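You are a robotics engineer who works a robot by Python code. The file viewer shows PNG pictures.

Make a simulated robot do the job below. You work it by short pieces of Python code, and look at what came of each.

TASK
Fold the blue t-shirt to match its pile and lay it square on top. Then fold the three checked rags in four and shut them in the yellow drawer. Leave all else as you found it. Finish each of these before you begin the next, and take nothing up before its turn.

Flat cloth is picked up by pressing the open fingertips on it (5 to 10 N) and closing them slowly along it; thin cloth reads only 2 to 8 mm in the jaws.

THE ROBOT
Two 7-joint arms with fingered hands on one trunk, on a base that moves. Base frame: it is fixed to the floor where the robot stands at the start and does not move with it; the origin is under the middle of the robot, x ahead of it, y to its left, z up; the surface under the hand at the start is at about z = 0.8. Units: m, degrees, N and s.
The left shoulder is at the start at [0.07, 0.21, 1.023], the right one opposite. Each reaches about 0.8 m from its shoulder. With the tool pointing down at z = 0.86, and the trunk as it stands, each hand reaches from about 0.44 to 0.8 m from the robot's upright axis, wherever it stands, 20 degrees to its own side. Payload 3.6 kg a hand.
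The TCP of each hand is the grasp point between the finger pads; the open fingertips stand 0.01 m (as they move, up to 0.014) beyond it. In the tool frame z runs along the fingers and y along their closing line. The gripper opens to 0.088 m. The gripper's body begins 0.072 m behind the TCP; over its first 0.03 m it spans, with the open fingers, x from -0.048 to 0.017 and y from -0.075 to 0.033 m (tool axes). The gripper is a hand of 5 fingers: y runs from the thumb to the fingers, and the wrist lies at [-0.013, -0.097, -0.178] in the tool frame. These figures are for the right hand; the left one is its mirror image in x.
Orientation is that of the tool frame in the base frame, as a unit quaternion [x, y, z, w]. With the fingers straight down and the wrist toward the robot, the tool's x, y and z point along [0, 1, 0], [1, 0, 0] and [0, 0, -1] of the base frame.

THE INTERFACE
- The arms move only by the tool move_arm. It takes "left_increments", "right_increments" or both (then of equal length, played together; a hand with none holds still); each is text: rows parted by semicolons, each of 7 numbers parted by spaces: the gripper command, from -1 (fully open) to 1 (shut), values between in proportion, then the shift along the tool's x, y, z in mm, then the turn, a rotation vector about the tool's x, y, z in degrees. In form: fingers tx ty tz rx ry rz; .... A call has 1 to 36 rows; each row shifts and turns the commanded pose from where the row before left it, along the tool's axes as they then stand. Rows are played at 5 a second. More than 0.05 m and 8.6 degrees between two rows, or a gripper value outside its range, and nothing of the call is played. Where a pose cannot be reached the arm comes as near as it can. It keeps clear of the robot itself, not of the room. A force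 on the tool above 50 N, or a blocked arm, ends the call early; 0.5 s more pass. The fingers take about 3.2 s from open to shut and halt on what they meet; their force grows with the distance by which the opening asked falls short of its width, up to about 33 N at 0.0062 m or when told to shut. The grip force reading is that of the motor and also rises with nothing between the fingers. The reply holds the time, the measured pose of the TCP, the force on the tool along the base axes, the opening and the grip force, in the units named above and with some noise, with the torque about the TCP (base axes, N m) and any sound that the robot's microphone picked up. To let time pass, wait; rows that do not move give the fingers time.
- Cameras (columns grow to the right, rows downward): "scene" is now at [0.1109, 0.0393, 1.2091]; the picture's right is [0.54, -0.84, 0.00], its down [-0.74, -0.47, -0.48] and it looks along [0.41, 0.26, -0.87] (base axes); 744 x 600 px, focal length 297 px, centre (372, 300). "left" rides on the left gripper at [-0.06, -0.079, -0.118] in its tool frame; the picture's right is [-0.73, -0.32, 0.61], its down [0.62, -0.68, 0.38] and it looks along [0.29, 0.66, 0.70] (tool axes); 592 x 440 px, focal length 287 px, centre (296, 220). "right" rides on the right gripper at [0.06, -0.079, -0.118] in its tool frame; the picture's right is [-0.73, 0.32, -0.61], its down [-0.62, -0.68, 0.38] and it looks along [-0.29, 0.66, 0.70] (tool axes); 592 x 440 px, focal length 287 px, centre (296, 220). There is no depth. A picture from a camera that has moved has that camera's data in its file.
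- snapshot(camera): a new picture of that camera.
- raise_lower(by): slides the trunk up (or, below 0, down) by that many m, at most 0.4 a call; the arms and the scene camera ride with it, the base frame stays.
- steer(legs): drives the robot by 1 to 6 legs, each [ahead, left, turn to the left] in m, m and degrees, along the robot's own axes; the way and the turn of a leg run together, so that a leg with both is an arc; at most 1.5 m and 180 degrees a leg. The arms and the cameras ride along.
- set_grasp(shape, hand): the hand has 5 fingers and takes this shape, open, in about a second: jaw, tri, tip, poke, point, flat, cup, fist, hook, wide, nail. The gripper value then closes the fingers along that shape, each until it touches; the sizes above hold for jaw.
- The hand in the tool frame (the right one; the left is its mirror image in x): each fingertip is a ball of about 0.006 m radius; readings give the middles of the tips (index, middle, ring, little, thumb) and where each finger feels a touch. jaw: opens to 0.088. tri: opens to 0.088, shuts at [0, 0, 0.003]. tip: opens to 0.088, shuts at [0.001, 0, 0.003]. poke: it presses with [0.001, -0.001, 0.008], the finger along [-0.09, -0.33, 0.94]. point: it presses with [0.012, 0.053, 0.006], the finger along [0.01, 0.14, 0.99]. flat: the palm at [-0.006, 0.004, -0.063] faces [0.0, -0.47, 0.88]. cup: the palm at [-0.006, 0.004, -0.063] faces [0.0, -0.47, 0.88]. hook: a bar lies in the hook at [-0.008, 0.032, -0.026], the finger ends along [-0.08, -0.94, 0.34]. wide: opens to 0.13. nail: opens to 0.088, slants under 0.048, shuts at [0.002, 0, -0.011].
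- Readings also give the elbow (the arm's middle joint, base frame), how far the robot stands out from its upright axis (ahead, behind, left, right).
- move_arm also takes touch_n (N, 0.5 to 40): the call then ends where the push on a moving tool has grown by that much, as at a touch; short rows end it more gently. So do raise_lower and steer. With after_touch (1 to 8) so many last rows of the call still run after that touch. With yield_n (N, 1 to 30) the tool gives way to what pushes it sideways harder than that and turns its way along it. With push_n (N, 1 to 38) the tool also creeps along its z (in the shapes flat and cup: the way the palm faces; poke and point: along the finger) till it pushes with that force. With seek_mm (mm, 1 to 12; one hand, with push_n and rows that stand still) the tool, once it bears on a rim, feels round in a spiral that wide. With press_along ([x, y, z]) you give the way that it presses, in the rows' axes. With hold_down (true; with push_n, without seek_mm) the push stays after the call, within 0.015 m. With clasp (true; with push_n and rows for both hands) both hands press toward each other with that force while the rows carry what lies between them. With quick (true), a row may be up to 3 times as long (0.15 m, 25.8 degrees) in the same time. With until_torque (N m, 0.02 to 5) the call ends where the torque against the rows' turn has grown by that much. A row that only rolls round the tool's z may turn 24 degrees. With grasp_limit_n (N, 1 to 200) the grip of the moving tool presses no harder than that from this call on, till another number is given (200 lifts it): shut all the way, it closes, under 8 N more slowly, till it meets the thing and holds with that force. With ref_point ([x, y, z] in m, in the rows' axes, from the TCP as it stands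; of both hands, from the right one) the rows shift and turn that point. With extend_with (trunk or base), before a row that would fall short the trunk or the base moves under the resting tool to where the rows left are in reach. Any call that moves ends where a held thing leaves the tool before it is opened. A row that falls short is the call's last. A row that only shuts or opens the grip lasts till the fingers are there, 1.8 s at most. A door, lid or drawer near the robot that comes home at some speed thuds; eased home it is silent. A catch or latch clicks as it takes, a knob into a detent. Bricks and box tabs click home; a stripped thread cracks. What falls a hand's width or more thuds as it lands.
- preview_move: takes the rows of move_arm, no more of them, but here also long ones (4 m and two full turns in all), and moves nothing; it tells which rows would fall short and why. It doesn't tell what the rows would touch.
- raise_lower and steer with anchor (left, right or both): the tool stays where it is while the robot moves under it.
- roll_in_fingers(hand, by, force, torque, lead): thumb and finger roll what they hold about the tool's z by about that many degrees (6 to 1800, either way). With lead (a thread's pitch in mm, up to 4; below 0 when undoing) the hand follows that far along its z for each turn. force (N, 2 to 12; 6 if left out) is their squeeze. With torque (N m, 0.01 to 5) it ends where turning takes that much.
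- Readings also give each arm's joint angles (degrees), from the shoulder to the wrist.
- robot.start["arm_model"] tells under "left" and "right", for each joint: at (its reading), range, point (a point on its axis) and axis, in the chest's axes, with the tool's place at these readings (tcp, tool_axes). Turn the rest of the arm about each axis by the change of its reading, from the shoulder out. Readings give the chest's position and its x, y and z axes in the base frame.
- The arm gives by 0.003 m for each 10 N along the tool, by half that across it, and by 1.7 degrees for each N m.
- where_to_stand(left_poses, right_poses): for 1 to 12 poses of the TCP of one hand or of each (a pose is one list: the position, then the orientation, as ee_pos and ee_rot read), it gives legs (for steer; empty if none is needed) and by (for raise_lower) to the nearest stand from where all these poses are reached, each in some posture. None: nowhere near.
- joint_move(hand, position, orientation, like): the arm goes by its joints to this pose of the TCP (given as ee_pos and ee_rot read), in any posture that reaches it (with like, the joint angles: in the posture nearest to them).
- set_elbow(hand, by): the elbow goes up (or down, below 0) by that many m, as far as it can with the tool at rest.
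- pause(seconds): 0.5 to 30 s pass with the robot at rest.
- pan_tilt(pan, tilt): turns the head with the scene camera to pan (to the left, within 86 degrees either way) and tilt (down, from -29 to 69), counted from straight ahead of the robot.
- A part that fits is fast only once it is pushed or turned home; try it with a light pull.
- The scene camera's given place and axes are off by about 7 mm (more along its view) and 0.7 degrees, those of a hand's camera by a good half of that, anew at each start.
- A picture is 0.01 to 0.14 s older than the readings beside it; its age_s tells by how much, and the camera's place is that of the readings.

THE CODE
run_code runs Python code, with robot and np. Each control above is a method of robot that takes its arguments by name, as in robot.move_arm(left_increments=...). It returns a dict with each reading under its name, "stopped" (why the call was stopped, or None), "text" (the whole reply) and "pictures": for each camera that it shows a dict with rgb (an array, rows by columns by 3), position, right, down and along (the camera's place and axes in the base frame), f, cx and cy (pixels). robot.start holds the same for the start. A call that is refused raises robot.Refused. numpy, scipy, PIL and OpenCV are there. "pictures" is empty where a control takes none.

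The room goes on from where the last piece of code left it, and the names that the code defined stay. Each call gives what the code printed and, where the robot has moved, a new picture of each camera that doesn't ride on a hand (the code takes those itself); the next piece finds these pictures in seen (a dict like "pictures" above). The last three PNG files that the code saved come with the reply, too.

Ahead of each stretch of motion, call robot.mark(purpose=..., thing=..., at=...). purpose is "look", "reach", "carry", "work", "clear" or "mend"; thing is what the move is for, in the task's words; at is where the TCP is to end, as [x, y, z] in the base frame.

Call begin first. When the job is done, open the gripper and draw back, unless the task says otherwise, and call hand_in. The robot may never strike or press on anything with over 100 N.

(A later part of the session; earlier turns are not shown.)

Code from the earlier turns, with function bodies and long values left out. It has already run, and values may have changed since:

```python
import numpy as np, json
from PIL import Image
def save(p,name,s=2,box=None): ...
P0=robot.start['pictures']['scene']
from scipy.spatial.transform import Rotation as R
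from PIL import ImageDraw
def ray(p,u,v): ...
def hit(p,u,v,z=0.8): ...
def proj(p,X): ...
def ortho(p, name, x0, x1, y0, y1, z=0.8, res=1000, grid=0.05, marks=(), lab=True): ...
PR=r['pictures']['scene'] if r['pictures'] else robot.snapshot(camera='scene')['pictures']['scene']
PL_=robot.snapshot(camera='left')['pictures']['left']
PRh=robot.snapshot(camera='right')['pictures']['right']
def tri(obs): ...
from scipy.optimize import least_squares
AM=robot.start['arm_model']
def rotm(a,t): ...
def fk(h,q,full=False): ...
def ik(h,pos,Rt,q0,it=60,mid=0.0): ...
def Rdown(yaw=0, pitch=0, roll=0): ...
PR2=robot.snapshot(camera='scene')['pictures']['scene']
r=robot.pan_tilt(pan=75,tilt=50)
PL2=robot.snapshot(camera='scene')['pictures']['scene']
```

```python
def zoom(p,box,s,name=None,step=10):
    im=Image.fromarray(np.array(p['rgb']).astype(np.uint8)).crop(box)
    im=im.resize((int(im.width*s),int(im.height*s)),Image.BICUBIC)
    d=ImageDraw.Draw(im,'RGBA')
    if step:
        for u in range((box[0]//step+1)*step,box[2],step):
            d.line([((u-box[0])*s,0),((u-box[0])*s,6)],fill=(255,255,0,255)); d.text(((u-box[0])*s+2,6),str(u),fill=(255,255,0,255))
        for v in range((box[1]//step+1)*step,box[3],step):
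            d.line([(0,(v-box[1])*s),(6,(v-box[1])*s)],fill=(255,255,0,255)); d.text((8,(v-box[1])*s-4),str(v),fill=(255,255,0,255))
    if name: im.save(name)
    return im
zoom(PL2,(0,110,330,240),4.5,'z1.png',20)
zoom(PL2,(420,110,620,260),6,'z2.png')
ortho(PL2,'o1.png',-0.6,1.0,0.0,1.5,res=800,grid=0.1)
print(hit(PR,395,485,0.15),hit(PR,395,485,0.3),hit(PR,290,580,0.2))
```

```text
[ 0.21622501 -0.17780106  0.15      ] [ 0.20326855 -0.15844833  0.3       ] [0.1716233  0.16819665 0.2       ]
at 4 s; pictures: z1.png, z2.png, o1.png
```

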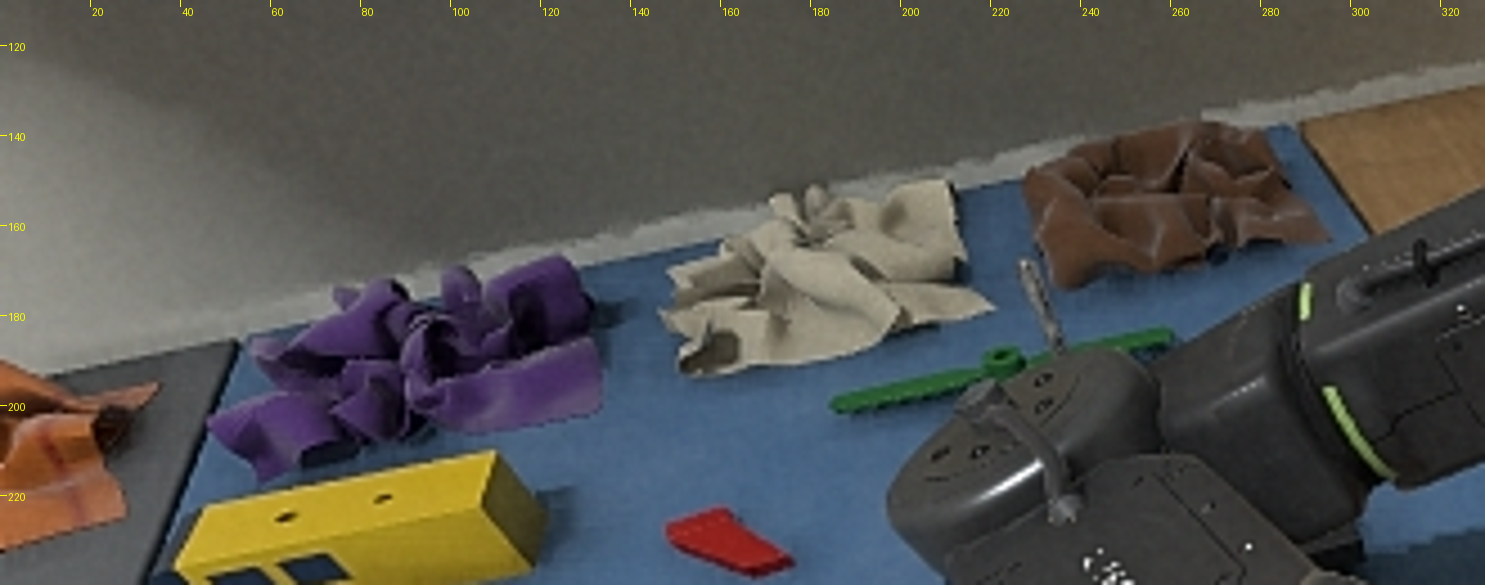

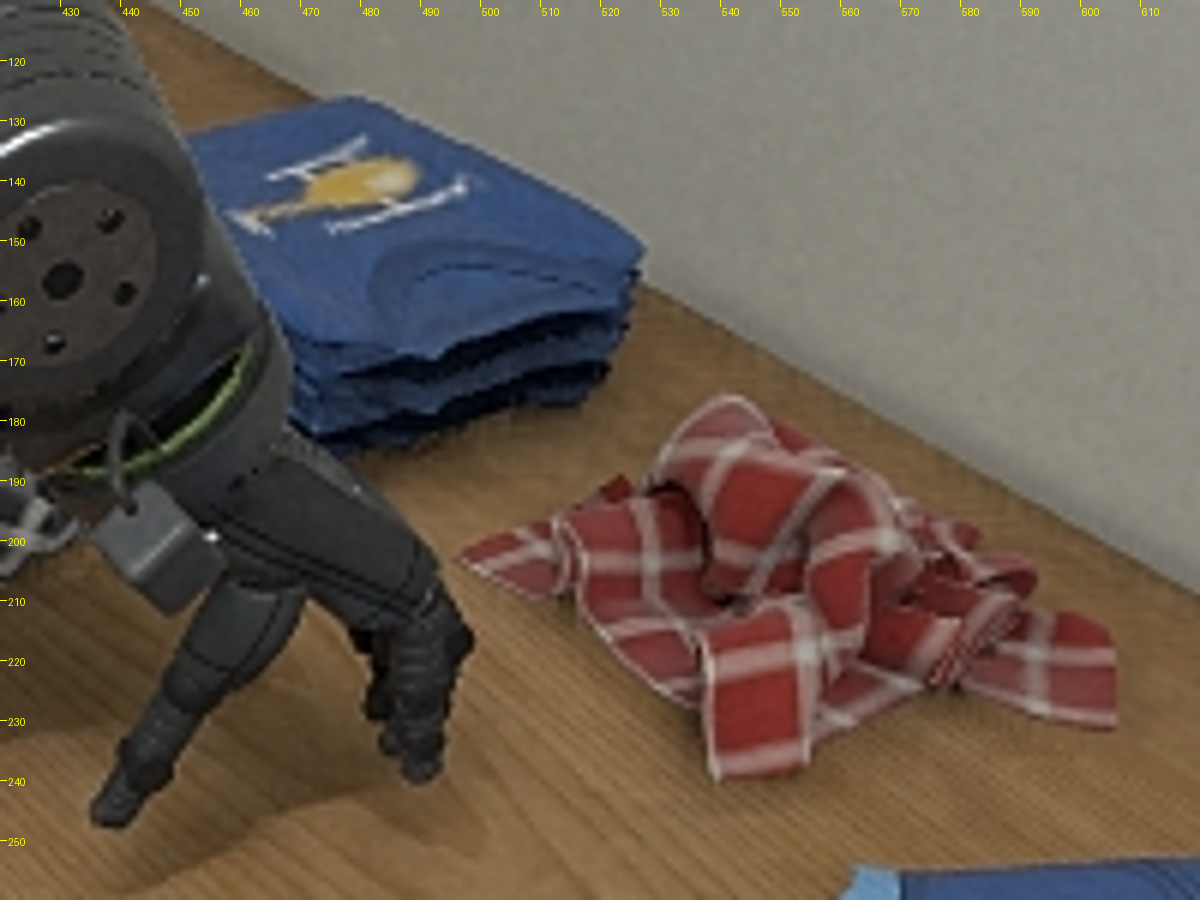

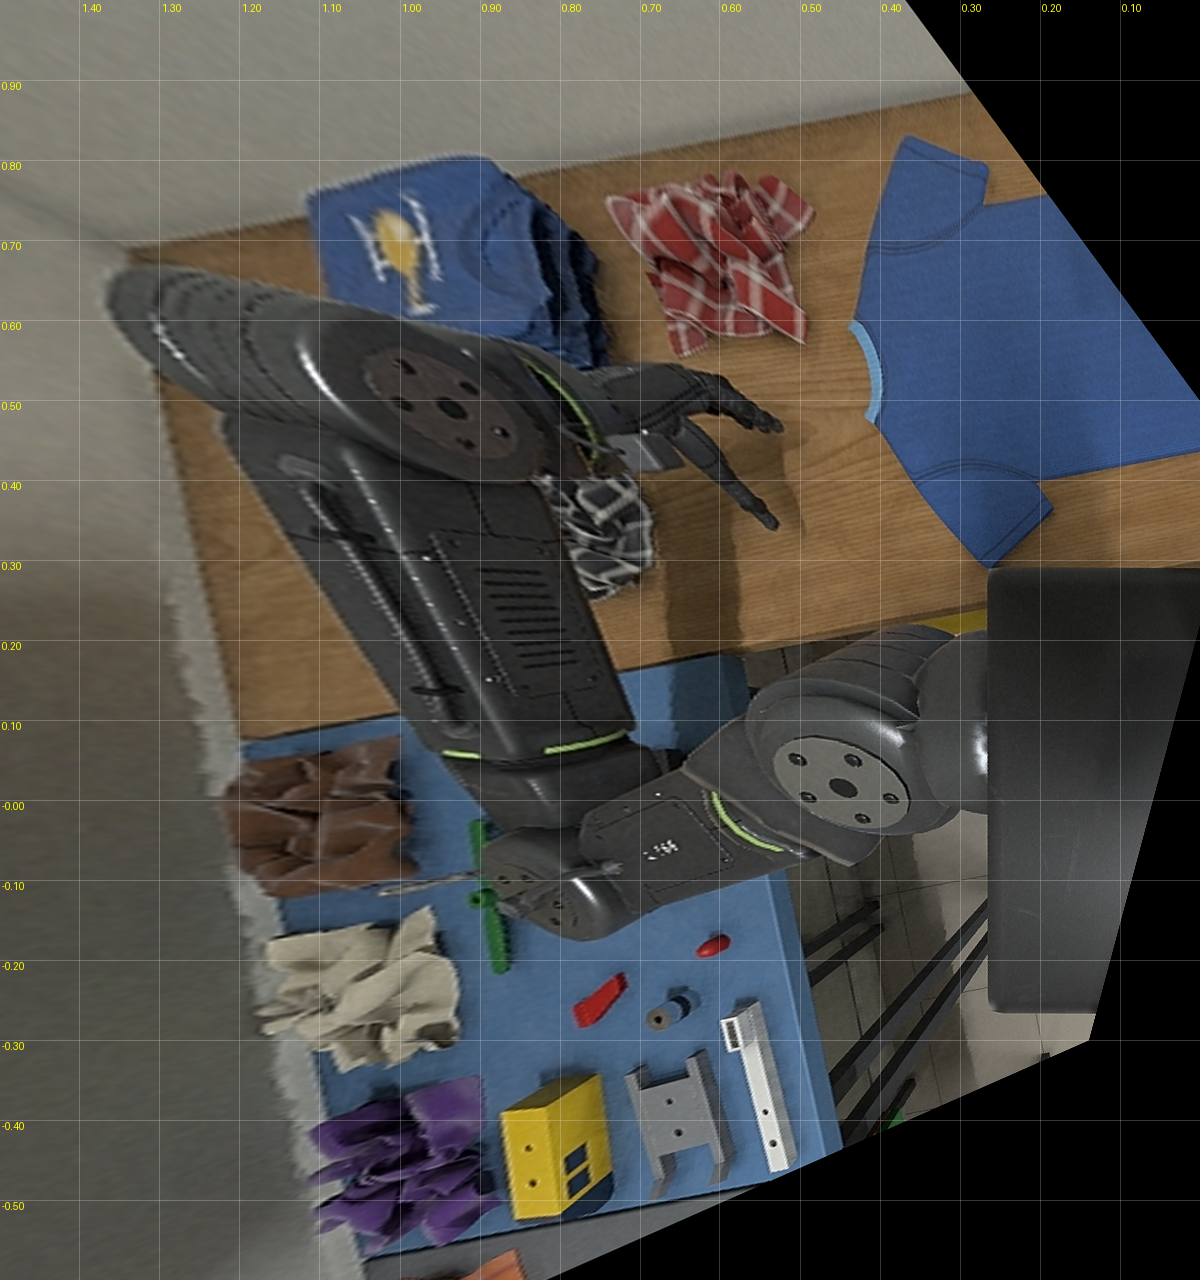

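```python
def blue(p):
    a=np.array(p['rgb']).astype(np.float32); return (a[...,2]-a[...,0])/(a.sum(-1)+30)
def sheet(items,name,half=14,s=7,cols=7):
    rows=(len(items)+cols-1)//cols; W=2*half*s
    S=Image.new('RGB',(cols*W,rows*W))
    for i,(lab,p,u,v) in enumerate(items):
        u0,v0=int(round(u))-half,int(round(v))-half
        im=Image.fromarray(np.array(p['rgb']).astype(np.uint8)).crop((u0,v0,u0+2*half,v0+2*half)).resize((W,W),Image.BICUBIC)
        d=ImageDraw.Draw(im); c=((u-u0)*s,(v-v0)*s); d.ellipse([c[0]-2,c[1]-2,c[0]+2,c[1]+2],fill=(255,0,255)); d.text((2,2),lab,fill=(255,255,0))
        S.paste(im,((i%cols)*W,(i//cols)*W))
    S.save(name)
V={'P0':P0,'PR':PR2,'PL':PL2,'L':PL_,'R':PRh}
obs={
'A':{'P0':(544.5,300),'PR':(297,332.5)},
'B':{'PR':(218.5,238.3),'R':(286.5,172.5)},
'C':{'P0':(384,250.5),'PR':(127,443),'PL':(555,375.5)},
'D':{'P0':(384,270),'PR':(146,457),'PL':(546,393)},
'F':{'P0':(315.5,181),'PL':(522,271.5),'L':(344.5,159)},
'G':{'P0':(338.5,149),'PL':(563,254.5),'L':(292.5,119.5)},
'H':{'P0':(417.5,107.5),'PR':(28,287.5),'PL':(684,256.5)},
'I':{'P0':(448,127),'PR':(86.5,281),'PL':(716,297)},
'J':{'P0':(437,138),'PR':(82,296),'PL':(693,297.5)},
'K':{'P0':(313.5,145.5),'PL':(539,240),'L':(264.5,162)},
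'M':{'P0':(359,112),'PL':(606,231),'L':(246.5,98)},
'T':{'P0':(544,385),'PR':(356,383)},
'U':{'P0':(574,130),'R':(314,120)},
}
items=[(k+' '+vn,V[vn],*uv) for k,o in obs.items() for vn,uv in o.items()]
sheet(items,'z1.png')
```

```text
at 4 s; pictures: z1.png
```

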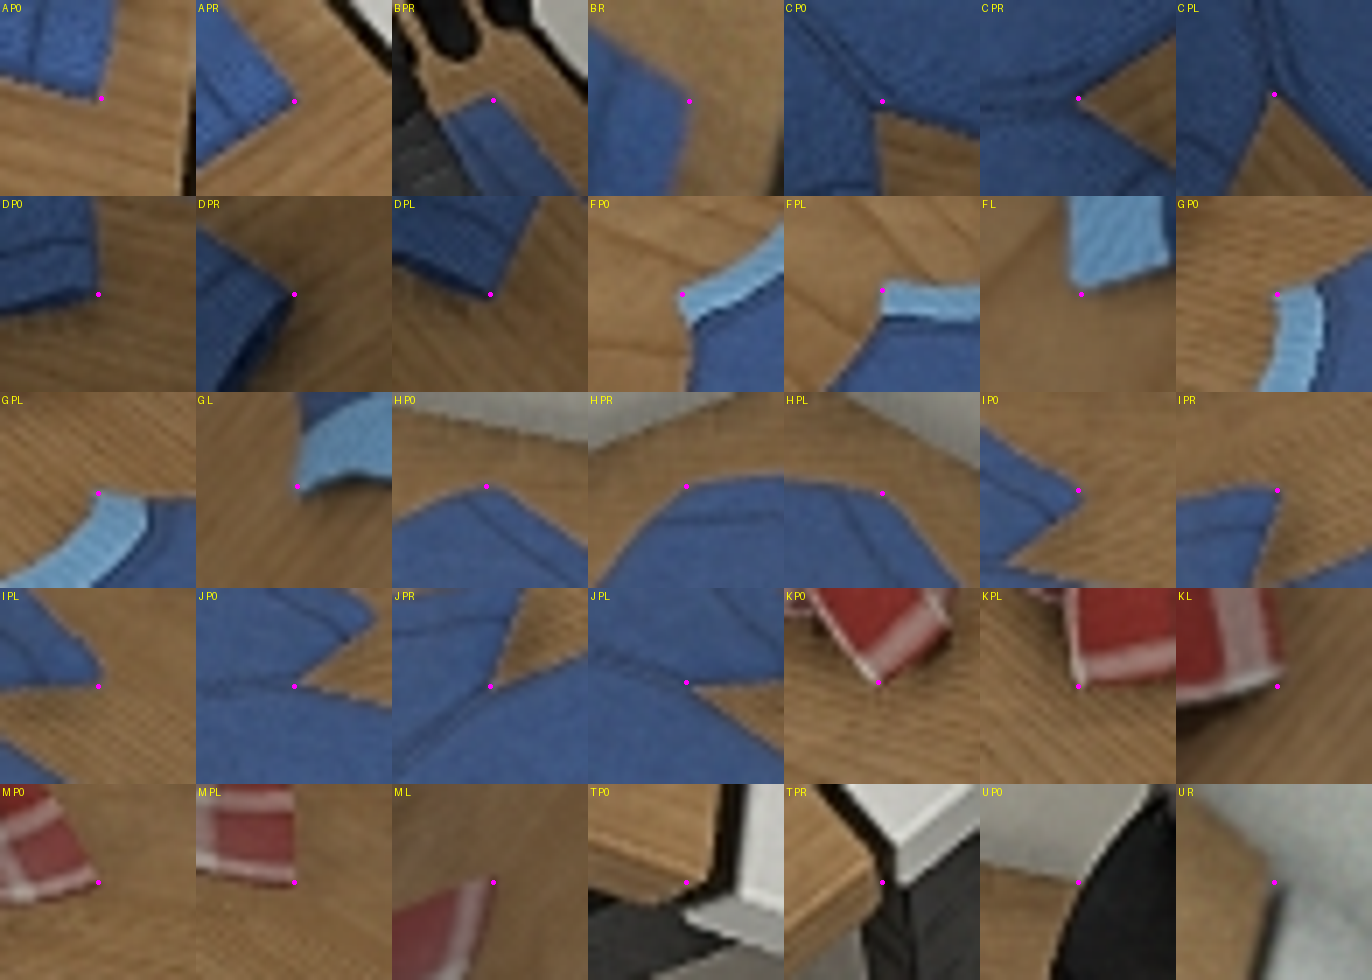

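```python
obs['C']['P0']=(383,252); obs['K']['L']=(265.3,160); obs['J']['PL']=(693.5,298); del obs['T'],obs['U'],obs['H']
S0=robot.snapshot(camera='scene')
print(S0.keys())
def tips(s,h):
    Rm=R.from_quat(s[h+'_ee_rot']).as_matrix(); return np.array(s[h+'_ee_pos'])+np.array(s[h+'_fingertips'])@Rm.T
st=robot.start
items=[]
for vn,h,ids in [('P0','left',[0,4]),('P0','right',[4,1,2]),('PR','right',[4,1,2,3]),('PL','left',[0,4]),('L','left',[0,1,2,4]),('R','right',[0,1,2,4])]:
    for i in ids:
        uv,_=proj(V[vn],tips(st,h)[i]); items.append((f'{vn} {h[0]}{i} {uv[0]:.1f} {uv[1]:.1f}',V[vn],*uv))
sheet(items,'z1.png',half=20,s=6,cols=5)
```

```text
dict_keys(['stopped', 'text', 'taken', 'pictures'])
at 4 s; pictures: z1.png
```

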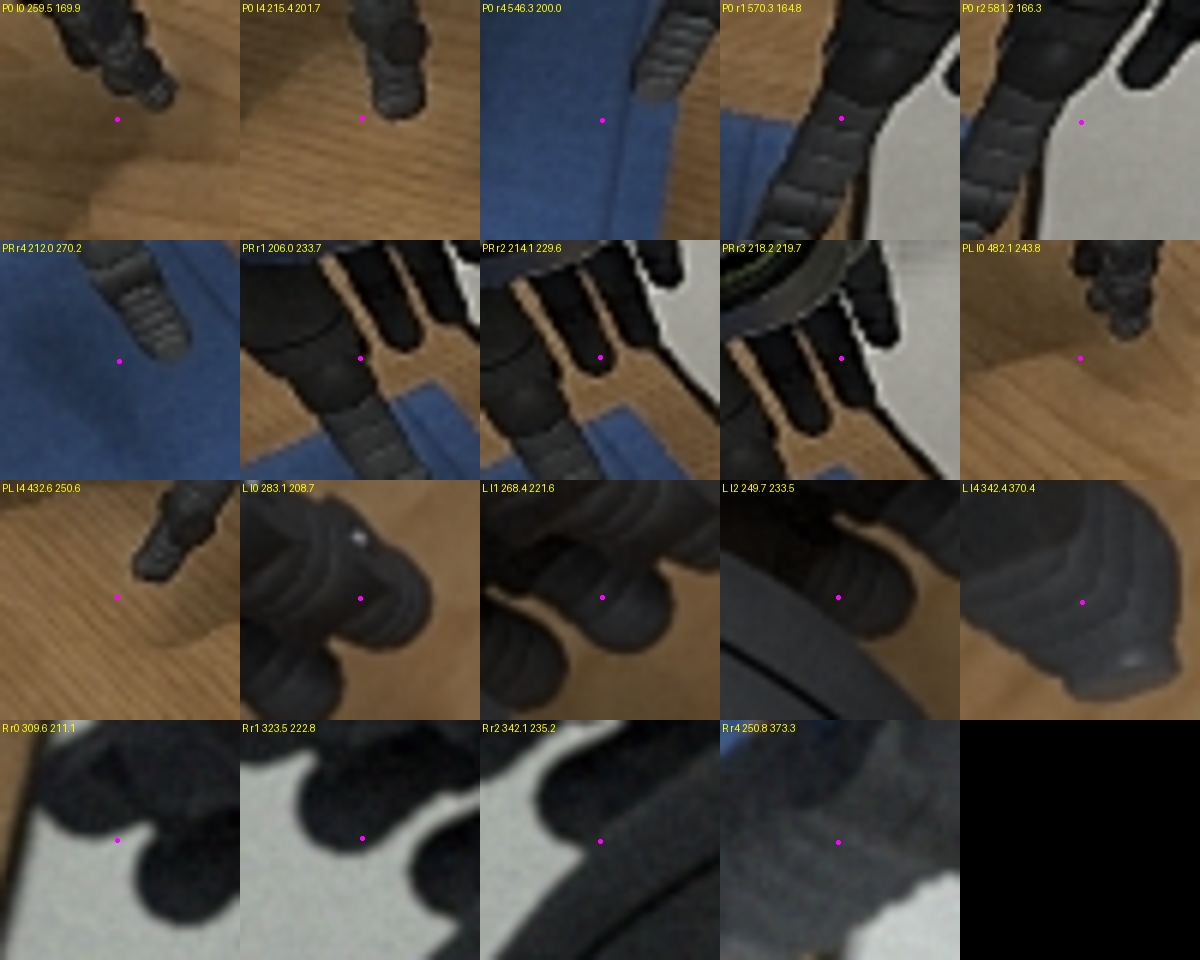

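```python
camof={'P0':'scene','PR':'scene','PL':'scene','L':'left','R':'right'}
known=[('P0',tips(st,'left')[0],(266.2,165.6),1),('P0',tips(st,'left')[4],(221.4,198.0),1.5),('P0',tips(st,'right')[4],(555.6,193.7),1.5),('P0',tips(st,'right')[2],(590.9,157.6),1),
('PR',tips(st,'right')[4],(220.2,267.2),1.5),('PR',tips(st,'right')[1],(213.3,229.9),1),('PR',tips(st,'right')[2],(220.9,225.1),1),('PR',tips(st,'right')[3],(225.2,215.4),1),
('PL',tips(st,'left')[0],(490.4,237.8),1),('PL',tips(st,'left')[4],(438.9,244.9),1.5),
('L',tips(st,'left')[0],(287.1,209.2),2),('L',tips(st,'left')[1],(272.2,222.9),2),('L',tips(st,'left')[2],(254.7,232.8),2),
('R',tips(st,'right')[0],(305.1,202.4),2),('R',tips(st,'right')[1],(320.8,217.3),2),('R',tips(st,'right')[2],(339.4,228.4),2)]
CAL={c:np.zeros(6) for c in ['scene','left','right']}
def corr(p,c):
    B=np.array([p['right'],p['down'],p['along']]).T
    U,_,Vt=np.linalg.svd(B); B=U@Vt
    q=dict(p); q['position']=np.array(p['position'])+B@c[:3]; B2=B@R.from_rotvec(c[3:]).as_matrix()
    q['right'],q['down'],q['along']=B2.T; return q
zoff={'A':0.002,'B':0.002,'C':0.002,'D':0.003,'I':0.003,'J':0.002,'F':0.005,'G':0.005,'K':0.003,'M':0.003}
ZT_meas=None
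def fit():
    keys=list(obs); X0=[]
    for k in keys:
        vn,uv=list(obs[k].items())[0]; X0.append(hit(V[vn],*uv))
    cams=['scene','left','right']
    def res(x):
        C={c:x[6*i:6*i+6] for i,c in enumerate(cams)}; zt=x[18]; X=x[19:].reshape(-1,3); out=[]
        W={vn:corr(V[vn],C[camof[vn]]) for vn in V}
        for k,Xi in zip(keys,X):
            for vn,uv in obs[k].items(): out+=list((proj(W[vn],Xi)[0]-uv)/0.6)
            if k in zoff: out.append((Xi[2]-zt-zoff[k])/0.002)
        for vn,Xk,uv,s in known: out+=list((proj(W[vn],Xk)[0]-uv)/s)
        for c in cams:
            f=1 if c=='scene' else 0.6
            out+=list(C[c][:3]/(np.array([.006,.006,.01])*f))+list(C[c][3:]/np.radians(0.7*f))
        out.append((zt-0.8)/0.02 if ZT_meas is None else (zt-ZT_meas)/0.001)
        return np.array(out)
    s=least_squares(res,np.r_[np.zeros(18),0.8,np.ravel(X0)],loss='soft_l1',x_scale=0.01)
    for i,c in enumerate(cams):
        CAL[c]=s.x[6*i:6*i+6]; print(c,np.round(CAL[c][:3]*1000,1),np.round(np.degrees(CAL[c][3:]),2))
    print('zt',s.x[18],'rms',np.sqrt(np.mean(s.fun**2)),'max',np.abs(s.fun).max())
    return s.x[18],dict(zip(keys,s.x[19:].reshape(-1,3)))
ZT,PTS=fit()
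for k,v in PTS.items(): print(k,np.round(v,4))
```

```text
scene [-5.4  3.6  1.6] [-0.51 -0.76  0.3 ]
left [-0.8 -0.4 -5. ] [ 0.03 -0.53 -0.39]
right [2.  4.  1.4] [-0.16  0.04 -0.  ]
zt 0.7986446784422084 rms 0.5645216513217357 max 1.9605505859214154
A [ 0.4284 -0.0571  0.8014]
B [0.7524 0.0068 0.8005]
C [0.3763 0.2006 0.8006]
D [0.3453 0.1797 0.8016]
F [0.4517 0.4066 0.8012]
G [0.5567 0.4251 0.8034]
I [0.7475 0.2578 0.8022]
J [0.7077 0.2651 0.8004]
K [0.5381 0.4784 0.8023]
M [0.6955 0.4651 0.802 ]
at 4 s; pictures: none, as the robot has not moved
```

```python
TH=10.6
def Rz(a): return R.from_euler('z',a,degrees=True).as_matrix()
def W(u,v,z=0.8): return Rz(TH)@np.array([u,v,z])
def T(X): return np.array(X)@Rz(TH)
def toT(p):
    q=dict(p)
    for k in ['position','right','down','along']: q[k]=T(p[k])
    return q
def cal(p,c): return toT(corr(p,CAL[c]))
def snap(c='scene'):
    p=robot.snapshot(camera=c)['pictures'][c]; q=cal(p,c); q['raw']=p; q['cam']=c; return q
for k,v in PTS.items(): print(k,np.round(T(v),4))
ortho(cal(P0,'scene'),'o0.png',0.15,0.95,-0.3,1.2,res=1000)
ortho(cal(PL2,'scene'),'o1.png',-0.1,0.95,0.0,1.2,res=1000)
```

```text
A [ 0.4106 -0.1349  0.8014]
B [ 0.7408 -0.1317  0.8005]
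C [0.4068 0.128  0.8006]
D [0.3725 0.1131 0.8016]
F [0.5188 0.3166 0.8012]
G [0.6254 0.3154 0.8034]
I [0.7822 0.1159 0.8022]
J [0.7443 0.1304 0.8004]
K [0.6169 0.3712 0.8023]
M [0.7692 0.3293 0.802 ]
at 4 s; pictures: o0.png, o1.png
```

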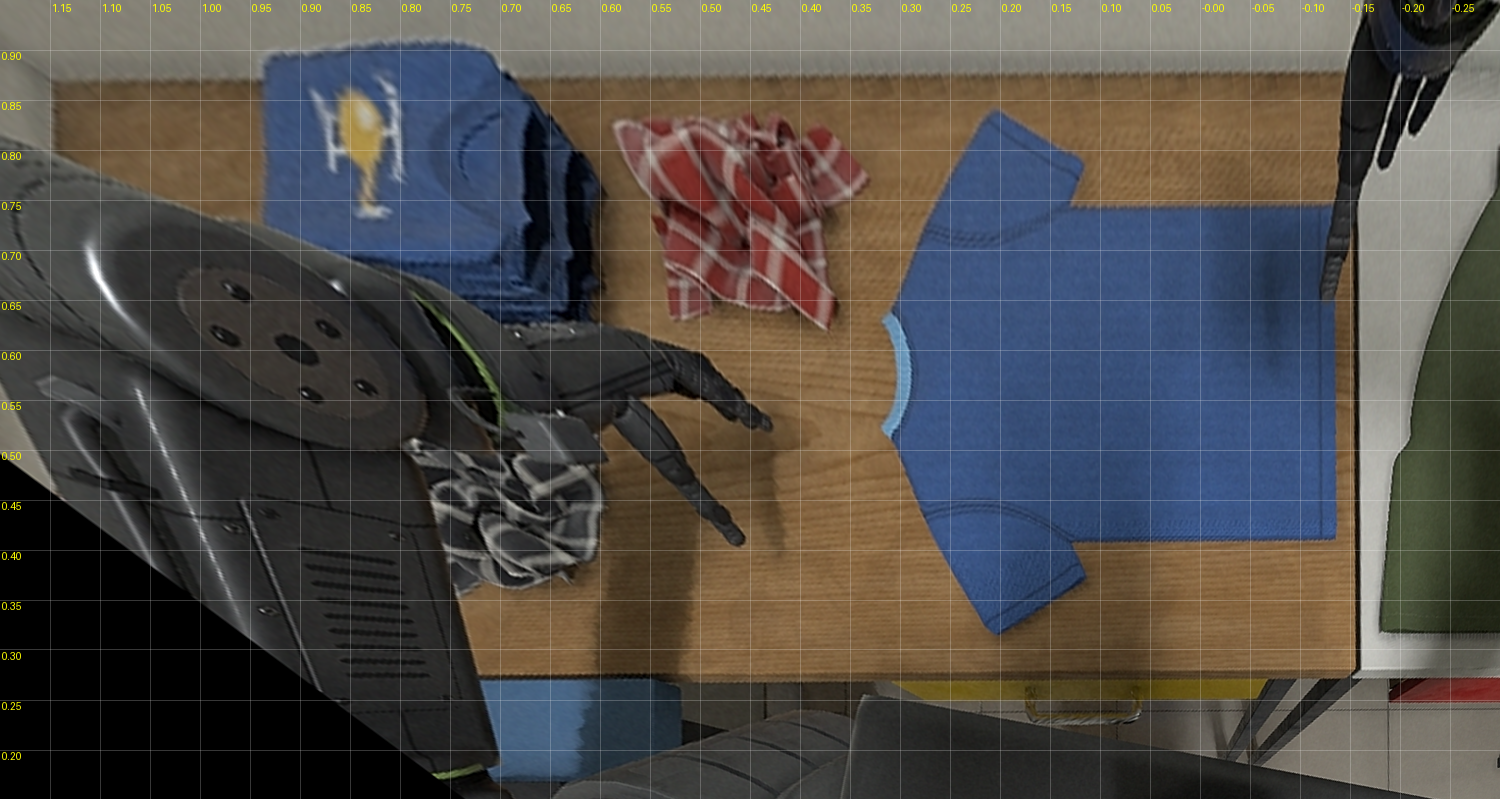

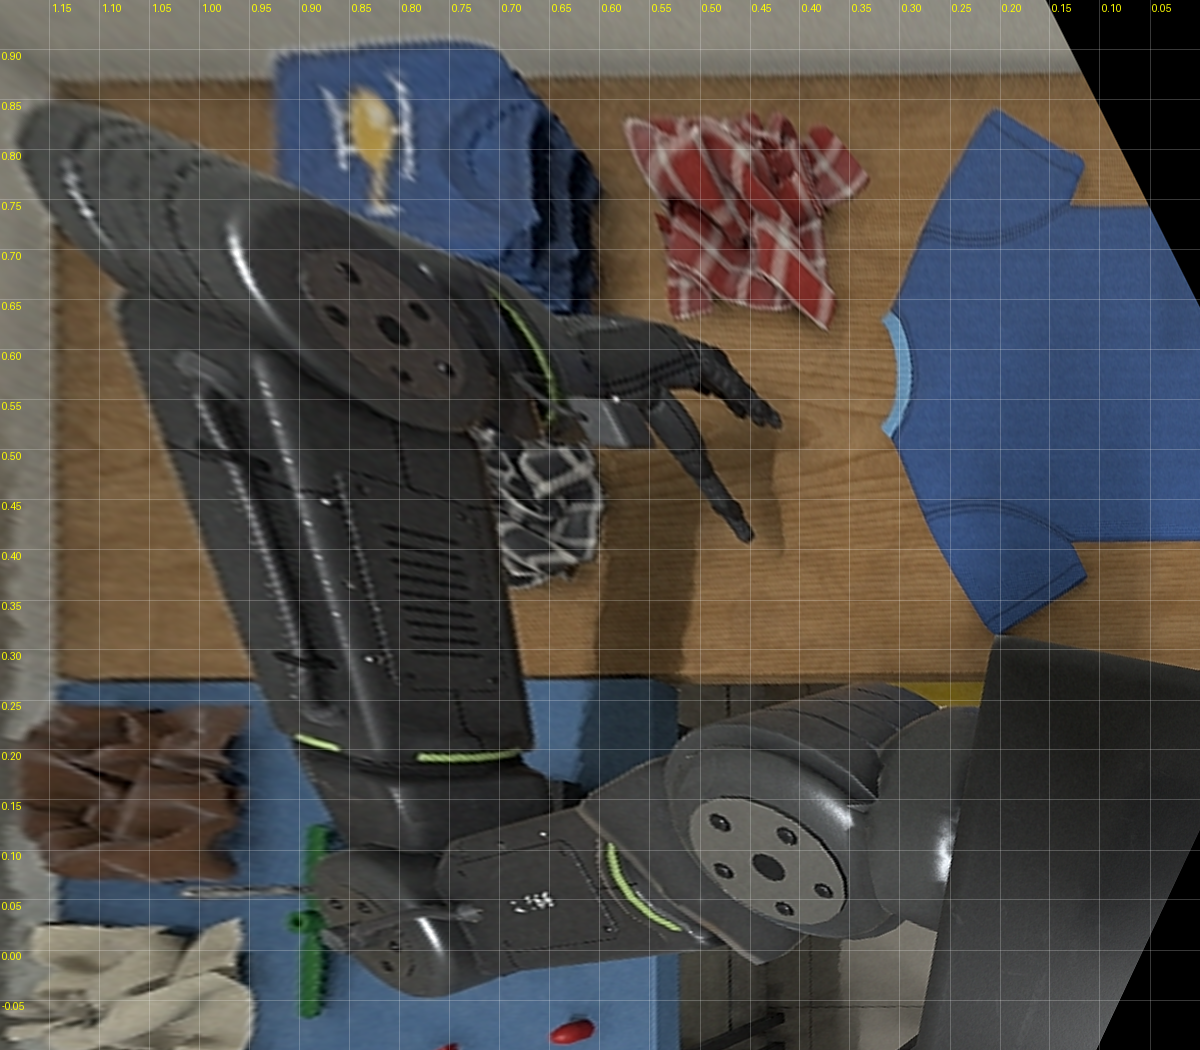

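```python
def pose(u,v,z,yaw=0,pitch=0,roll=0):
    return list(W(u,v,z))+list(R.from_matrix(Rdown(yaw+TH,pitch,roll)).as_quat())
def wts(L=None,Rr=None):
    kw={}
    if L: kw['left_poses']=L
    if Rr: kw['right_poses']=Rr
    r=robot.where_to_stand(**kw); print({k:v for k,v in r.items() if k not in('pictures',)})
    return r
wts([pose(0.80,0.81,0.86,20,0)])
wts([pose(0.65,0.81,0.86,20,0)],[pose(0.79,0.81,0.86,50,0)])
wts([pose(0.65,0.62,0.86,20,0)],[pose(0.79,0.62,0.86,50,0)])
wts([pose(0.81,0.17,0.81,0,0)],[pose(0.73,-0.12,0.81,0,0)])
wts([pose(0.72,1.05,0.86,20,0)])
ortho(cal(P0,'scene'),'o0.png',0.5,0.9,0.5,0.95,z=0.847,res=2200,grid=0.025)
zoom(PR2,(230,400,500,600),4,'z1.png')
```

```text
{'stopped': None, 'text': 'legs: [[0.225, 0.3, 0.0]]\nby: 0.0', 'legs': [[0.225, 0.3, 0.0]], 'by': 0.0}
{'stopped': None, 'text': 'legs: None\nby: None', 'legs': None, 'by': None}
{'stopped': None, 'text': 'legs: [[0.075, 0.3, 0.0], [0.0, 0.0, 60.0]]\nby: 0.1', 'legs': [[0.075, 0.3, 0.0], [0.0, 0.0, 60.0]], 'by': 0.1}
{'stopped': None, 'text': 'legs: [[0.15, 0.225, 0.0]]\nby: 0.0', 'legs': [[0.15, 0.225, 0.0]], 'by': 0.0}
{'stopped': None, 'text': 'legs: None\nby: None', 'legs': None, 'by': None}
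at 4 s; pictures: scene, o0.png, z1.png
```

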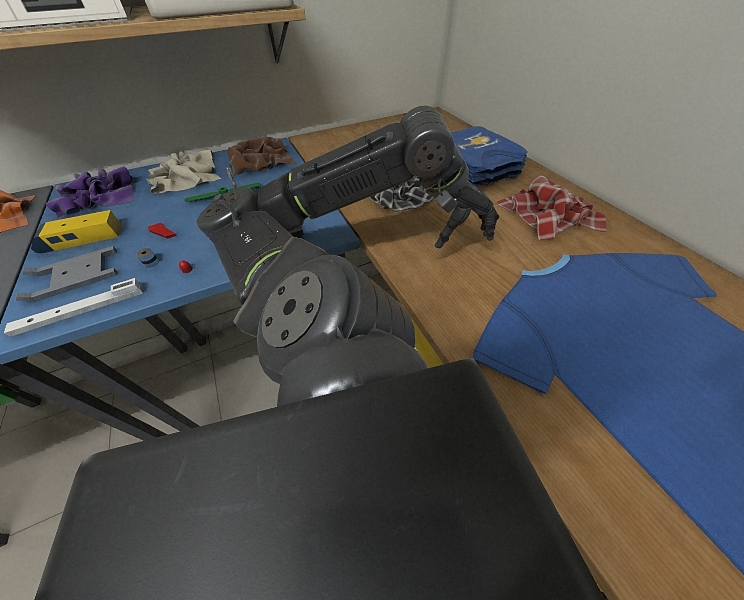

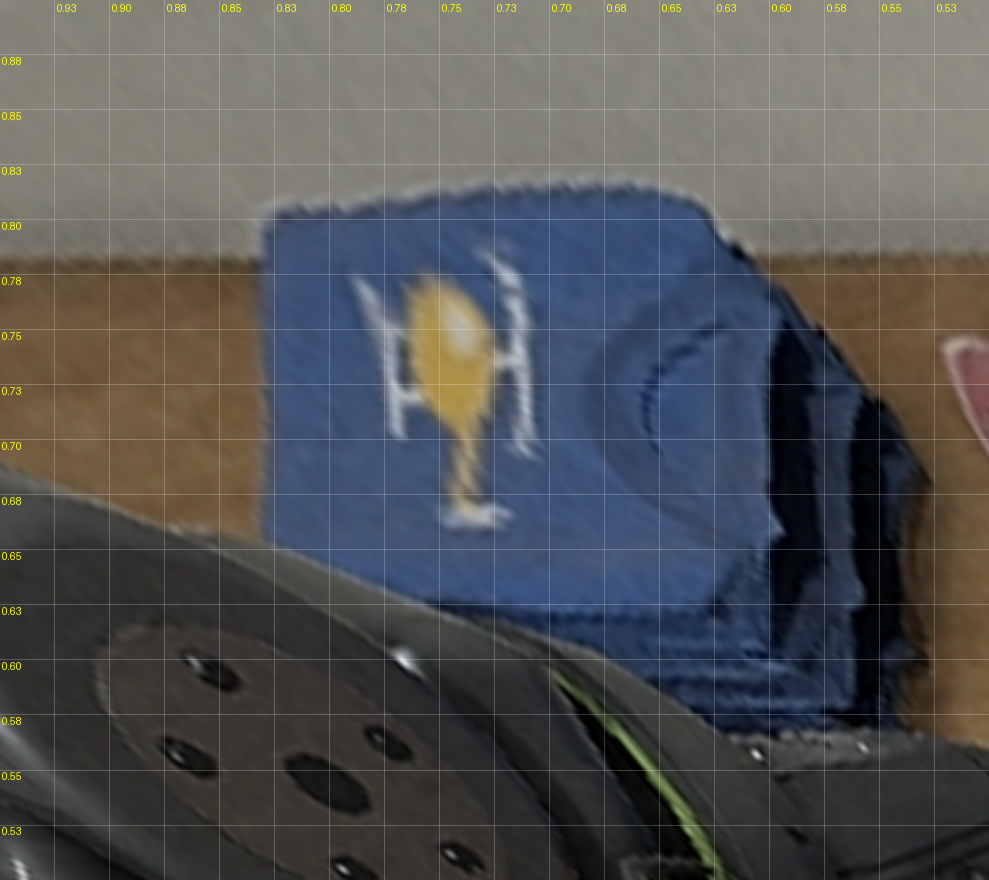

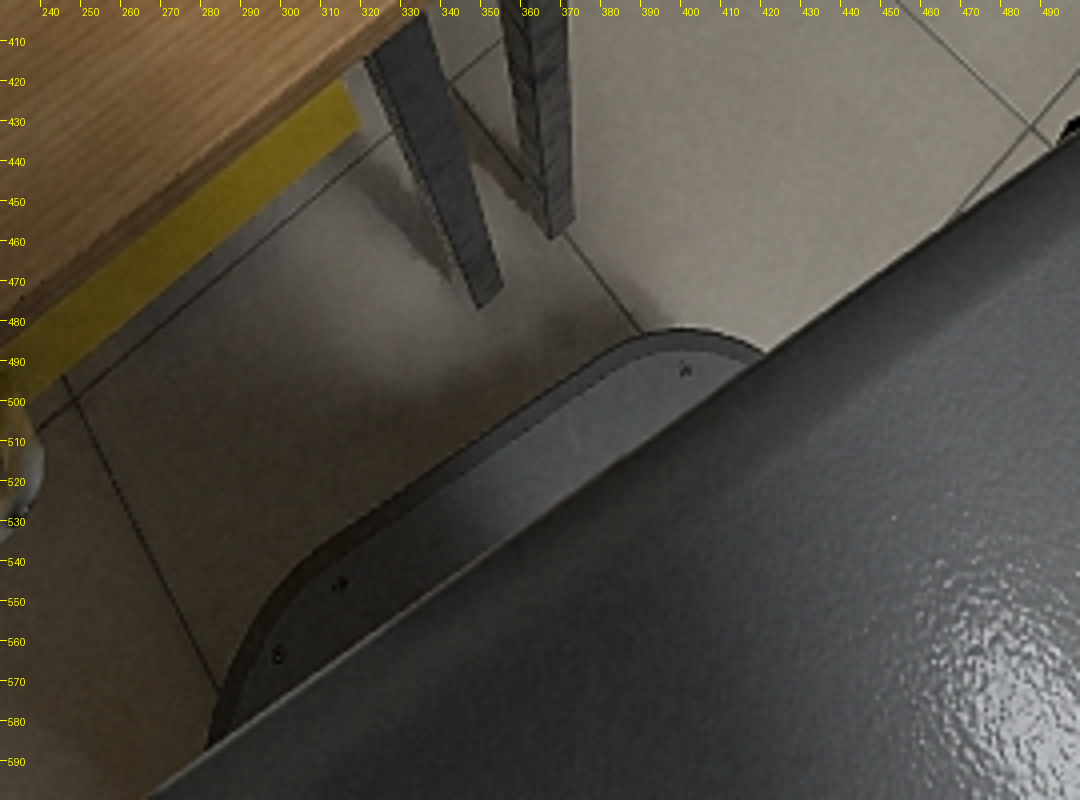

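```python
cR=cal(PR2,'scene'); c0=cal(P0,'scene'); cL=cal(PL2,'scene')
for uv in [(349.5,477),(356,471),(367.5,460),(374,454)]: print('leg',hit(cR,*uv,0))
cb=corr(PR2,CAL['scene'])
for z in [0.12,0.2,0.3]:
    print('base',z,[np.round(hit(cb,*uv,z)[:2],3) for uv in [(421,488),(402,482),(385,486),(345,513),(310,536),(292,558),(281,586)]])
for uv in [(185,352),(205,344),(165,435),(195,425)]: print('bl leg',hit(cL,*uv,0))
print('handle',tri([(c0,385,356),(cR,236,524)]))

from scipy.interpolate import PchipInterpolator, CubicSpline
from scipy.spatial.transform import Slerp
S={'r':r}
RT=Rz(TH)
def cur(h):
    r=S['r']; return T(r[h+'_ee_pos']), RT.T@R.from_quat(r[h+'_ee_rot']).as_matrix()
def ypr(Rm):
    R0=np.array([[0,1,0],[1,0,0],[0,0,-1.]]).T
    a=R.from_matrix(Rm@R0.T).as_euler('ZYX',degrees=True); return np.array([a[0],-a[1],a[2]])
assert np.allclose(ypr(Rdown(20,10,5)),[20,10,5])
G={'left':-1.,'right':-1.}
def gw(w): return float(np.clip(1-2*w/0.088,-1,1))
def plan(h,wps,n,ease=True,ts=None):
    """wps: list of (u,v,z,yaw,pitch,roll,g); returns n poses"""
    p,Rm=cur(h); A=np.array([list(p)+list(ypr(Rm))+[G[h]]]+[list(w) for w in wps],float)
    if ts is None:
        d=np.linalg.norm(np.diff(A[:,:3],axis=0),axis=1)+np.linalg.norm(np.diff(A[:,3:6],axis=0),axis=1)*0.003+1e-4
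        ts=np.r_[0,np.cumsum(d)]/d.sum()
    else: ts=np.r_[0,ts]
    s=np.arange(1,n+1)/n
    if ease: s=0.5*s+0.5*(0.5-0.5*np.cos(np.pi*s))
    return PchipInterpolator(ts,A,axis=0)(s)
def rows(h,P,start=None):
    p,Rm=cur(h) if start is None else start; out=[]
    for a in P:
        R2=Rdown(*a[3:6]); t=Rm.T@(a[:3]-p)*1000; rv=R.from_matrix(Rm.T@R2).as_rotvec(degrees=True)
        out.append('%.3f %.2f %.2f %.2f %.3f %.3f %.3f'%(np.clip(a[6],-1,1),*t,*rv)); p,Rm=a[:3],R2
    return '; '.join(out)
def need(h,wps,v=0.035,w=6.5,ts=None):
    P=plan(h,wps,200,ts=ts); p,Rm=cur(h)
    dp=np.linalg.norm(np.diff(np.vstack([p,P[:,:3]]),axis=0),axis=1).max()*200
    Rs=R.from_matrix([Rm]+[Rdown(*a[3:6]) for a in P]); dr=np.degrees((Rs[:-1].inv()*Rs[1:]).magnitude()).max()*200
    return int(np.ceil(max(dp/v,dr/w,2)))
def show(r=None):
    r=r or S['r']
    print('t',r['time'],'stopped',r['stopped'], {k:r[k] for k in r if 'sound' in k or 'touch' in k})
    for h in ['left','right']:
        p,Rm=cur(h); print(' ',h,np.round(p,4),np.round(ypr(Rm),1),'F',np.round(T(r[h+'_contact_force']),1),'w',r[h+'_width'],'gf',r[h+'_finger_force'],'q',r[h+'_joint angles'],'elb',np.round(T(r[h+'_elbow']),2))
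def go(L=None,Rr=None,n=None,v=0.035,w=6.5,pre=False,ts=None,ease=True,hold=0,quiet=False,**kw):
    hs={h:wp for h,wp in (('left',L),('right',Rr)) if wp is not None}
    n=n or max(need(h,wp,v,w,ts) for h,wp in hs.items())
    Ps={h:plan(h,wp,n,ease,ts) for h,wp in hs.items()}
    if hold: Ps={h:np.vstack([P]+[P[-1:]]*hold) for h,P in Ps.items()}
    a={h+'_increments':rows(h,P) for h,P in Ps.items()}
    if pre:
        r=robot.preview_move(**a); print(n,'rows:',r['text']); return r
    r=robot.move_arm(**a,**kw); S['r']=r
    for h,P in Ps.items(): G[h]=float(P[-1,6])
    if not quiet: show()
    return r
def base():
    r=S['r']; b=r['robot x, y, heading']; q=T([b[0],b[1],0]); return np.array([q[0],q[1],b[2]-TH])
def drive(u,v,hd,**kw):
    b=base(); d=Rz(-b[2])@np.array([u-b[0],v-b[1],0]); a=np.radians(hd-b[2])
    if abs(a)>1e-6:
        M=np.array([[np.sin(a),-(1-np.cos(a))],[1-np.cos(a),np.sin(a)]])/a; d=np.linalg.solve(M,d[:2])
    r=robot.steer(legs=[[float(d[0]),float(d[1]),float(hd-b[2])]],**kw); S['r']=r; print('base',np.round(base(),3),r['stopped'],r['stands out']); return r
def lift(by,**kw):
    r=robot.raise_lower(by=by,**kw); S['r']=r; print('chest',r['chest position'],r['stopped']); return r
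def head(p,t):
    r=robot.pan_tilt(pan=p,tilt=t); S['r']=r; return r
def mark(purpose,thing,uvz): robot.mark(purpose=purpose,thing=thing,at=[round(float(x),3) for x in W(*uvz[:3])])
def reach(h,w,b,cz,seeds=None):
    # offline reach test: pose w (table frame), base b=(u,v,hd), chest height cz
    Rb=Rz(b[2]); pos=Rb.T@(np.array(w[:3])-[b[0],b[1],cz]); Rt=Rb.T@Rdown(*w[3:6]); best=None
    sg=1 if h=='right' else -1
    for q0 in seeds or [[20,40,-30*sg,90,-30*sg,20*sg,0],[60,30,-60*sg,60,-80*sg,50*sg,-30*sg],[-30,50,-60*sg,110,-70*sg,60*sg,0]]:
        q,e,mg=ik(h,pos,Rt,q0,it=40)
        if best is None or (e<0.003 and (best[1]>=0.003 or mg>best[2])) or (best[1]>=0.003 and e<best[1]): best=(q,e,mg)
    return best
def rs(h,w,b,cz):
    q,e,mg=reach(h,w,b,cz); return ('ok%2d q4=%3d'%(mg,q[3])) if e<0.003 else 'miss%3d    '%(e*1000)
show()
for b,cz in [((0.03,0.05,0),1.25),((0.05,0.12,0),1.22),((0.05,0.12,0),1.1),((0.09,0.15,-10),1.1)]:
    print(b,cz)
    print(' near',rs('left',(0.36,0.18,0.81,20,0,0),b,cz),rs('left',(0.60,0.18,0.82,-20,-25,0),b,cz),rs('right',(0.42,-0.105,0.81,90,0,0),b,cz),rs('right',(0.54,-0.105,0.82,90,0,40),b,cz),rs('right',(0.54,-0.105,0.82,90,0,-40),b,cz))
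    print(' far ',rs('left',(0.795,0.18,0.81,-20,0,0),b,cz),rs('left',(0.55,0.18,0.82,20,40,0),b,cz),rs('right',(0.733,-0.105,0.81,90,0,0),b,cz),rs('right',(0.72,-0.113,0.81,0,0,0),b,cz),rs('right',(0.62,-0.113,0.82,0,45,0),b,cz))
print(Rdown(90,0,40)[:,2])
```

```text
leg [ 0.31711197 -0.10289767  0.        ]
leg [ 0.31681209 -0.13228476  0.        ]
leg [ 0.31724194 -0.1867131   0.        ]
leg [ 0.31693385 -0.21800646  0.        ]
base 0.12 [array([ 0.171, -0.224]), array([ 0.215, -0.181]), array([ 0.232, -0.128]), array([0.233, 0.013]), array([0.235, 0.125]), array([0.215, 0.188]), array([0.175, 0.233])]
base 0.2 [array([ 0.168, -0.21 ]), array([ 0.208, -0.17 ]), array([ 0.225, -0.121]), array([0.225, 0.009]), array([0.227, 0.114]), array([0.208, 0.172]), array([0.171, 0.214])]
base 0.3 [array([ 0.164, -0.193]), array([ 0.2  , -0.157]), array([ 0.215, -0.113]), array([0.215, 0.005]), array([0.217, 0.099]), array([0.2  , 0.151]), array([0.167, 0.189])]
bl leg [-4.32507143e-01  1.07777025e+00  2.22044605e-16]
bl leg [-3.42611203e-01  1.08238201e+00 -2.22044605e-16]
bl leg [-0.52722827  0.7161136   0.        ]
bl leg [-0.41731976  0.70519474  0.        ]
handle (array([0.24174071, 0.06124184, 0.77610666]), [array([-0.3,  1.9]), array([-1.6, -1.8])])
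t 4.0 stopped None {}
  left [0.4164 0.3873 0.8642] [-10.8  -0.1  -0.1] F [0.1 0.1 0.1] w 0.0876 gf 0.1 q [-56.0, 59.5, 73.4, 129.1, 78.9, -74.2, 9.8] elb [0.06 0.49 0.94]
  right [ 0.5601 -0.0961  0.9125] [-10.6  -0.2  -0.1] F [ 0.1  0.1 -0.1] w 0.0876 gf 0.0 q [114.4, 15.9, -108.7, 92.9, -104.1, 69.0, -98.4] elb [ 0.29 -0.33  1.14]
(0.03, 0.05, 0) 1.25
 near ok12 q4=125 ok12 q4= 59 ok33 q4=100 miss 84     ok48 q4= 95
 far  miss 69     miss 26     miss 94     ok32 q4= 34 ok16 q4= 79
(0.05, 0.12, 0) 1.22
 near ok 7 q4=126 ok10 q4= 66 ok33 q4=106 miss102     ok42 q4=101
 far  miss 43     ok17 q4= 91 miss 74     ok41 q4= 55 ok30 q4= 90
(0.05, 0.12, 0) 1.1
 near miss 31     ok10 q4= 78 ok24 q4=119 miss 95     ok26 q4=117
 far  miss  9     ok16 q4=112 miss 41     ok34 q4= 71 ok31 q4=112
(0.09, 0.15, -10) 1.1
 near miss 21     ok 9 q4= 98 ok22 q4=118 miss111     ok28 q4=115
 far  ok19 q4= 62 ok14 q4=120 miss 45     ok35 q4= 71 ok31 q4=112
[-6.42787610e-01  1.42727521e-16 -7.66044443e-01]
at 4 s; pictures: none, as the robot has not moved
```

```python
mark('reach','blue t-shirt',(0.37,0.18,0.85))
lift(0.22,anchor='both')
drive(0.02,0.06,0)
head(15,62)
show()
P1=snap(); ortho(P1,'o0.png',0.15,0.95,-0.3,1.0,res=1100)
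```

```text
chest [0.0023, 0.0019, 1.2419] None
base [0.02  0.062 0.1  ] None [0.63, 0.27, 0.55, 0.31]
t 10.9 stopped None {}
  left [0.3532 0.52   0.864 ] [-0.  -0.1 -0.1] F [ 0.1  0.3 -0.2] w 0.0876 gf 0.1 q [-52.8, 56.1, 31.0, 115.8, 54.3, -39.7, 9.1] elb [-0.03  0.53  1.13]
  right [0.584  0.0717 0.912 ] [ 0.1 -0.2 -0.1] F [ 0.1 -0.2  0. ] w 0.0876 gf 0.0 q [92.4, 10.2, -121.7, 87.1, -129.4, 57.0, -80.9] elb [ 0.39 -0.18  1.24]
at 11 s; pictures: scene, o0.png
```

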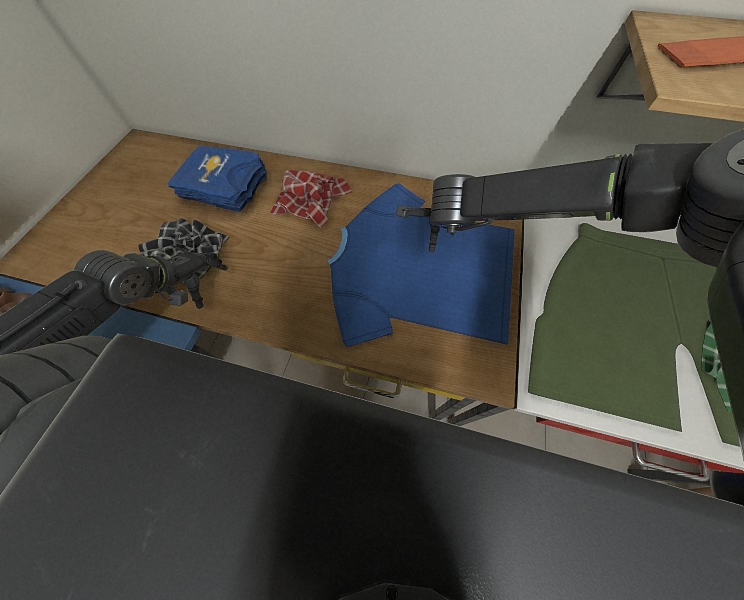

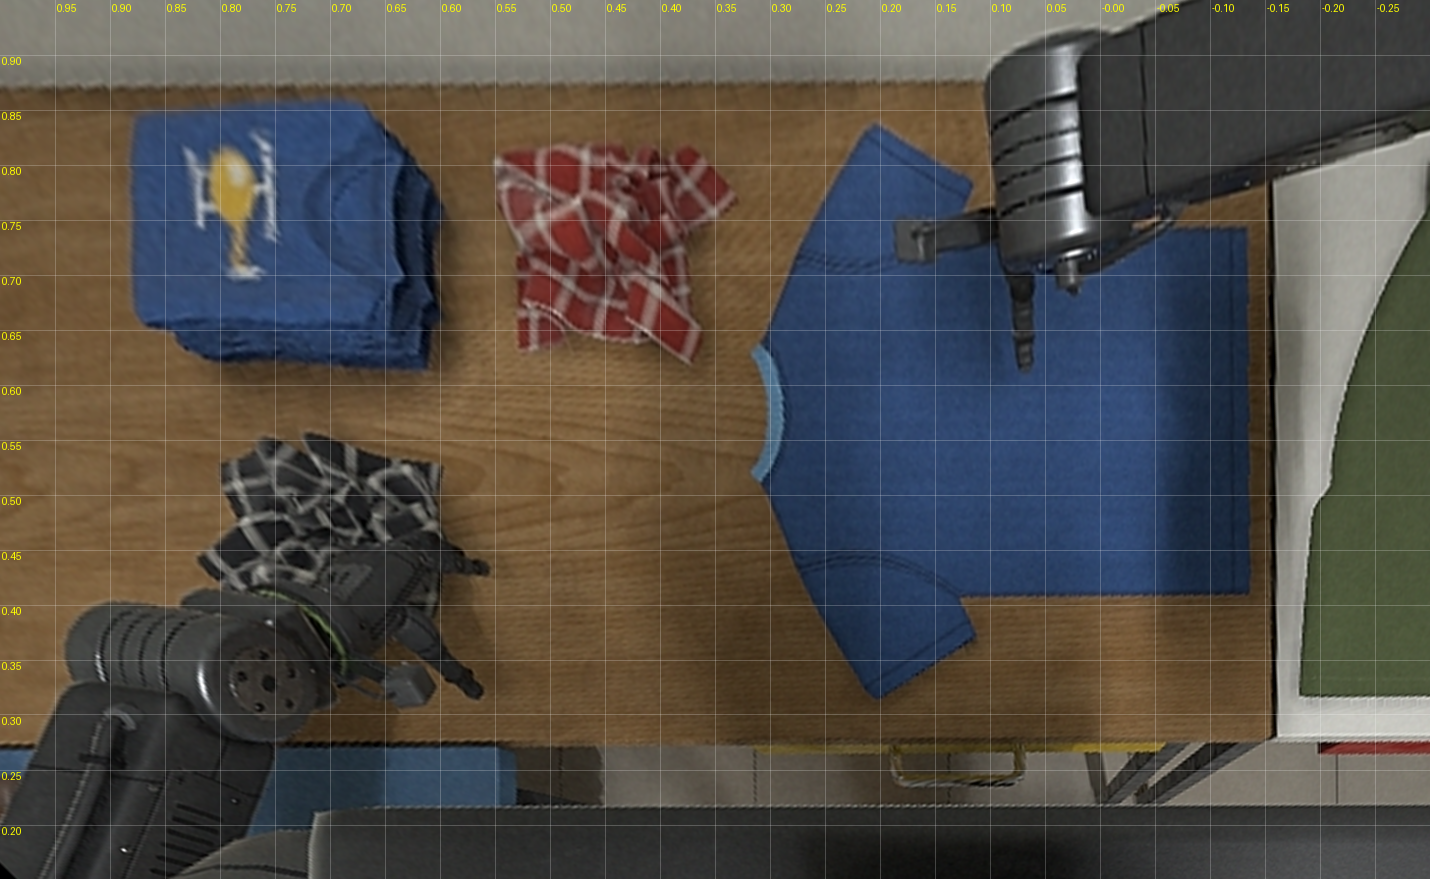

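```python
def planez(pa,pb,box,zs,res=1000):
    out=[]
    for z in zs:
        a=ortho(pa,None,*box,z=z,res=res).astype(float); b=ortho(pb,None,*box,z=z,res=res).astype(float)
        a-=a.mean((0,1)); b-=b.mean((0,1)); out.append((a*b).sum()/np.sqrt((a*a).sum()*(b*b).sum()))
    i=int(np.argmax(out)); return zs[i],out[i]
print(planez(c0,P1,(0.66,0.79,0.70,0.81),np.arange(0.82,0.88,0.001)))
print(planez(cL,P1,(0.68,0.79,0.70,0.80),np.arange(0.82,0.88,0.001)))
ortho(P1,'o0.png',0.55,0.9,0.5,0.9,z=0.848,res=2400,grid=0.025)
go(L=[(0.357,0.18,0.835,0,0,0,gw(0.036))],Rr=[(0.424,-0.111,0.835,0,0,0,gw(0.034))],pre=True)
```

```text
(np.float64(0.856), np.float64(0.9523969591321821))
(np.float64(0.856), np.float64(0.9495354307845149))
13 rows: right hand would fall short: row 12, 13 (row 12: joint 3, 5 at its end (1 is at the shoulder); short by 0.01 m and 1.0 degrees; another posture of the arm reaches the last pose; with extend_with the robot looks for a place from which the rows are in reach)
left fingertips at the last pose, as now bent (base frame): [[0.366, 0.246, 0.834], [0.365, 0.26, 0.833], [0.362, 0.274, 0.836], [0.358, 0.286, 0.852], [0.268, 0.233, 0.835]]
right fingertips at the last pose, as now bent (base frame): [[0.483, -0.018, 0.833], [0.487, -0.031, 0.832], [0.49, -0.045, 0.835], [0.49, -0.058, 0.851], [0.387, -0.041, 0.834]]
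at 11 s; pictures: scene, o0.png
```

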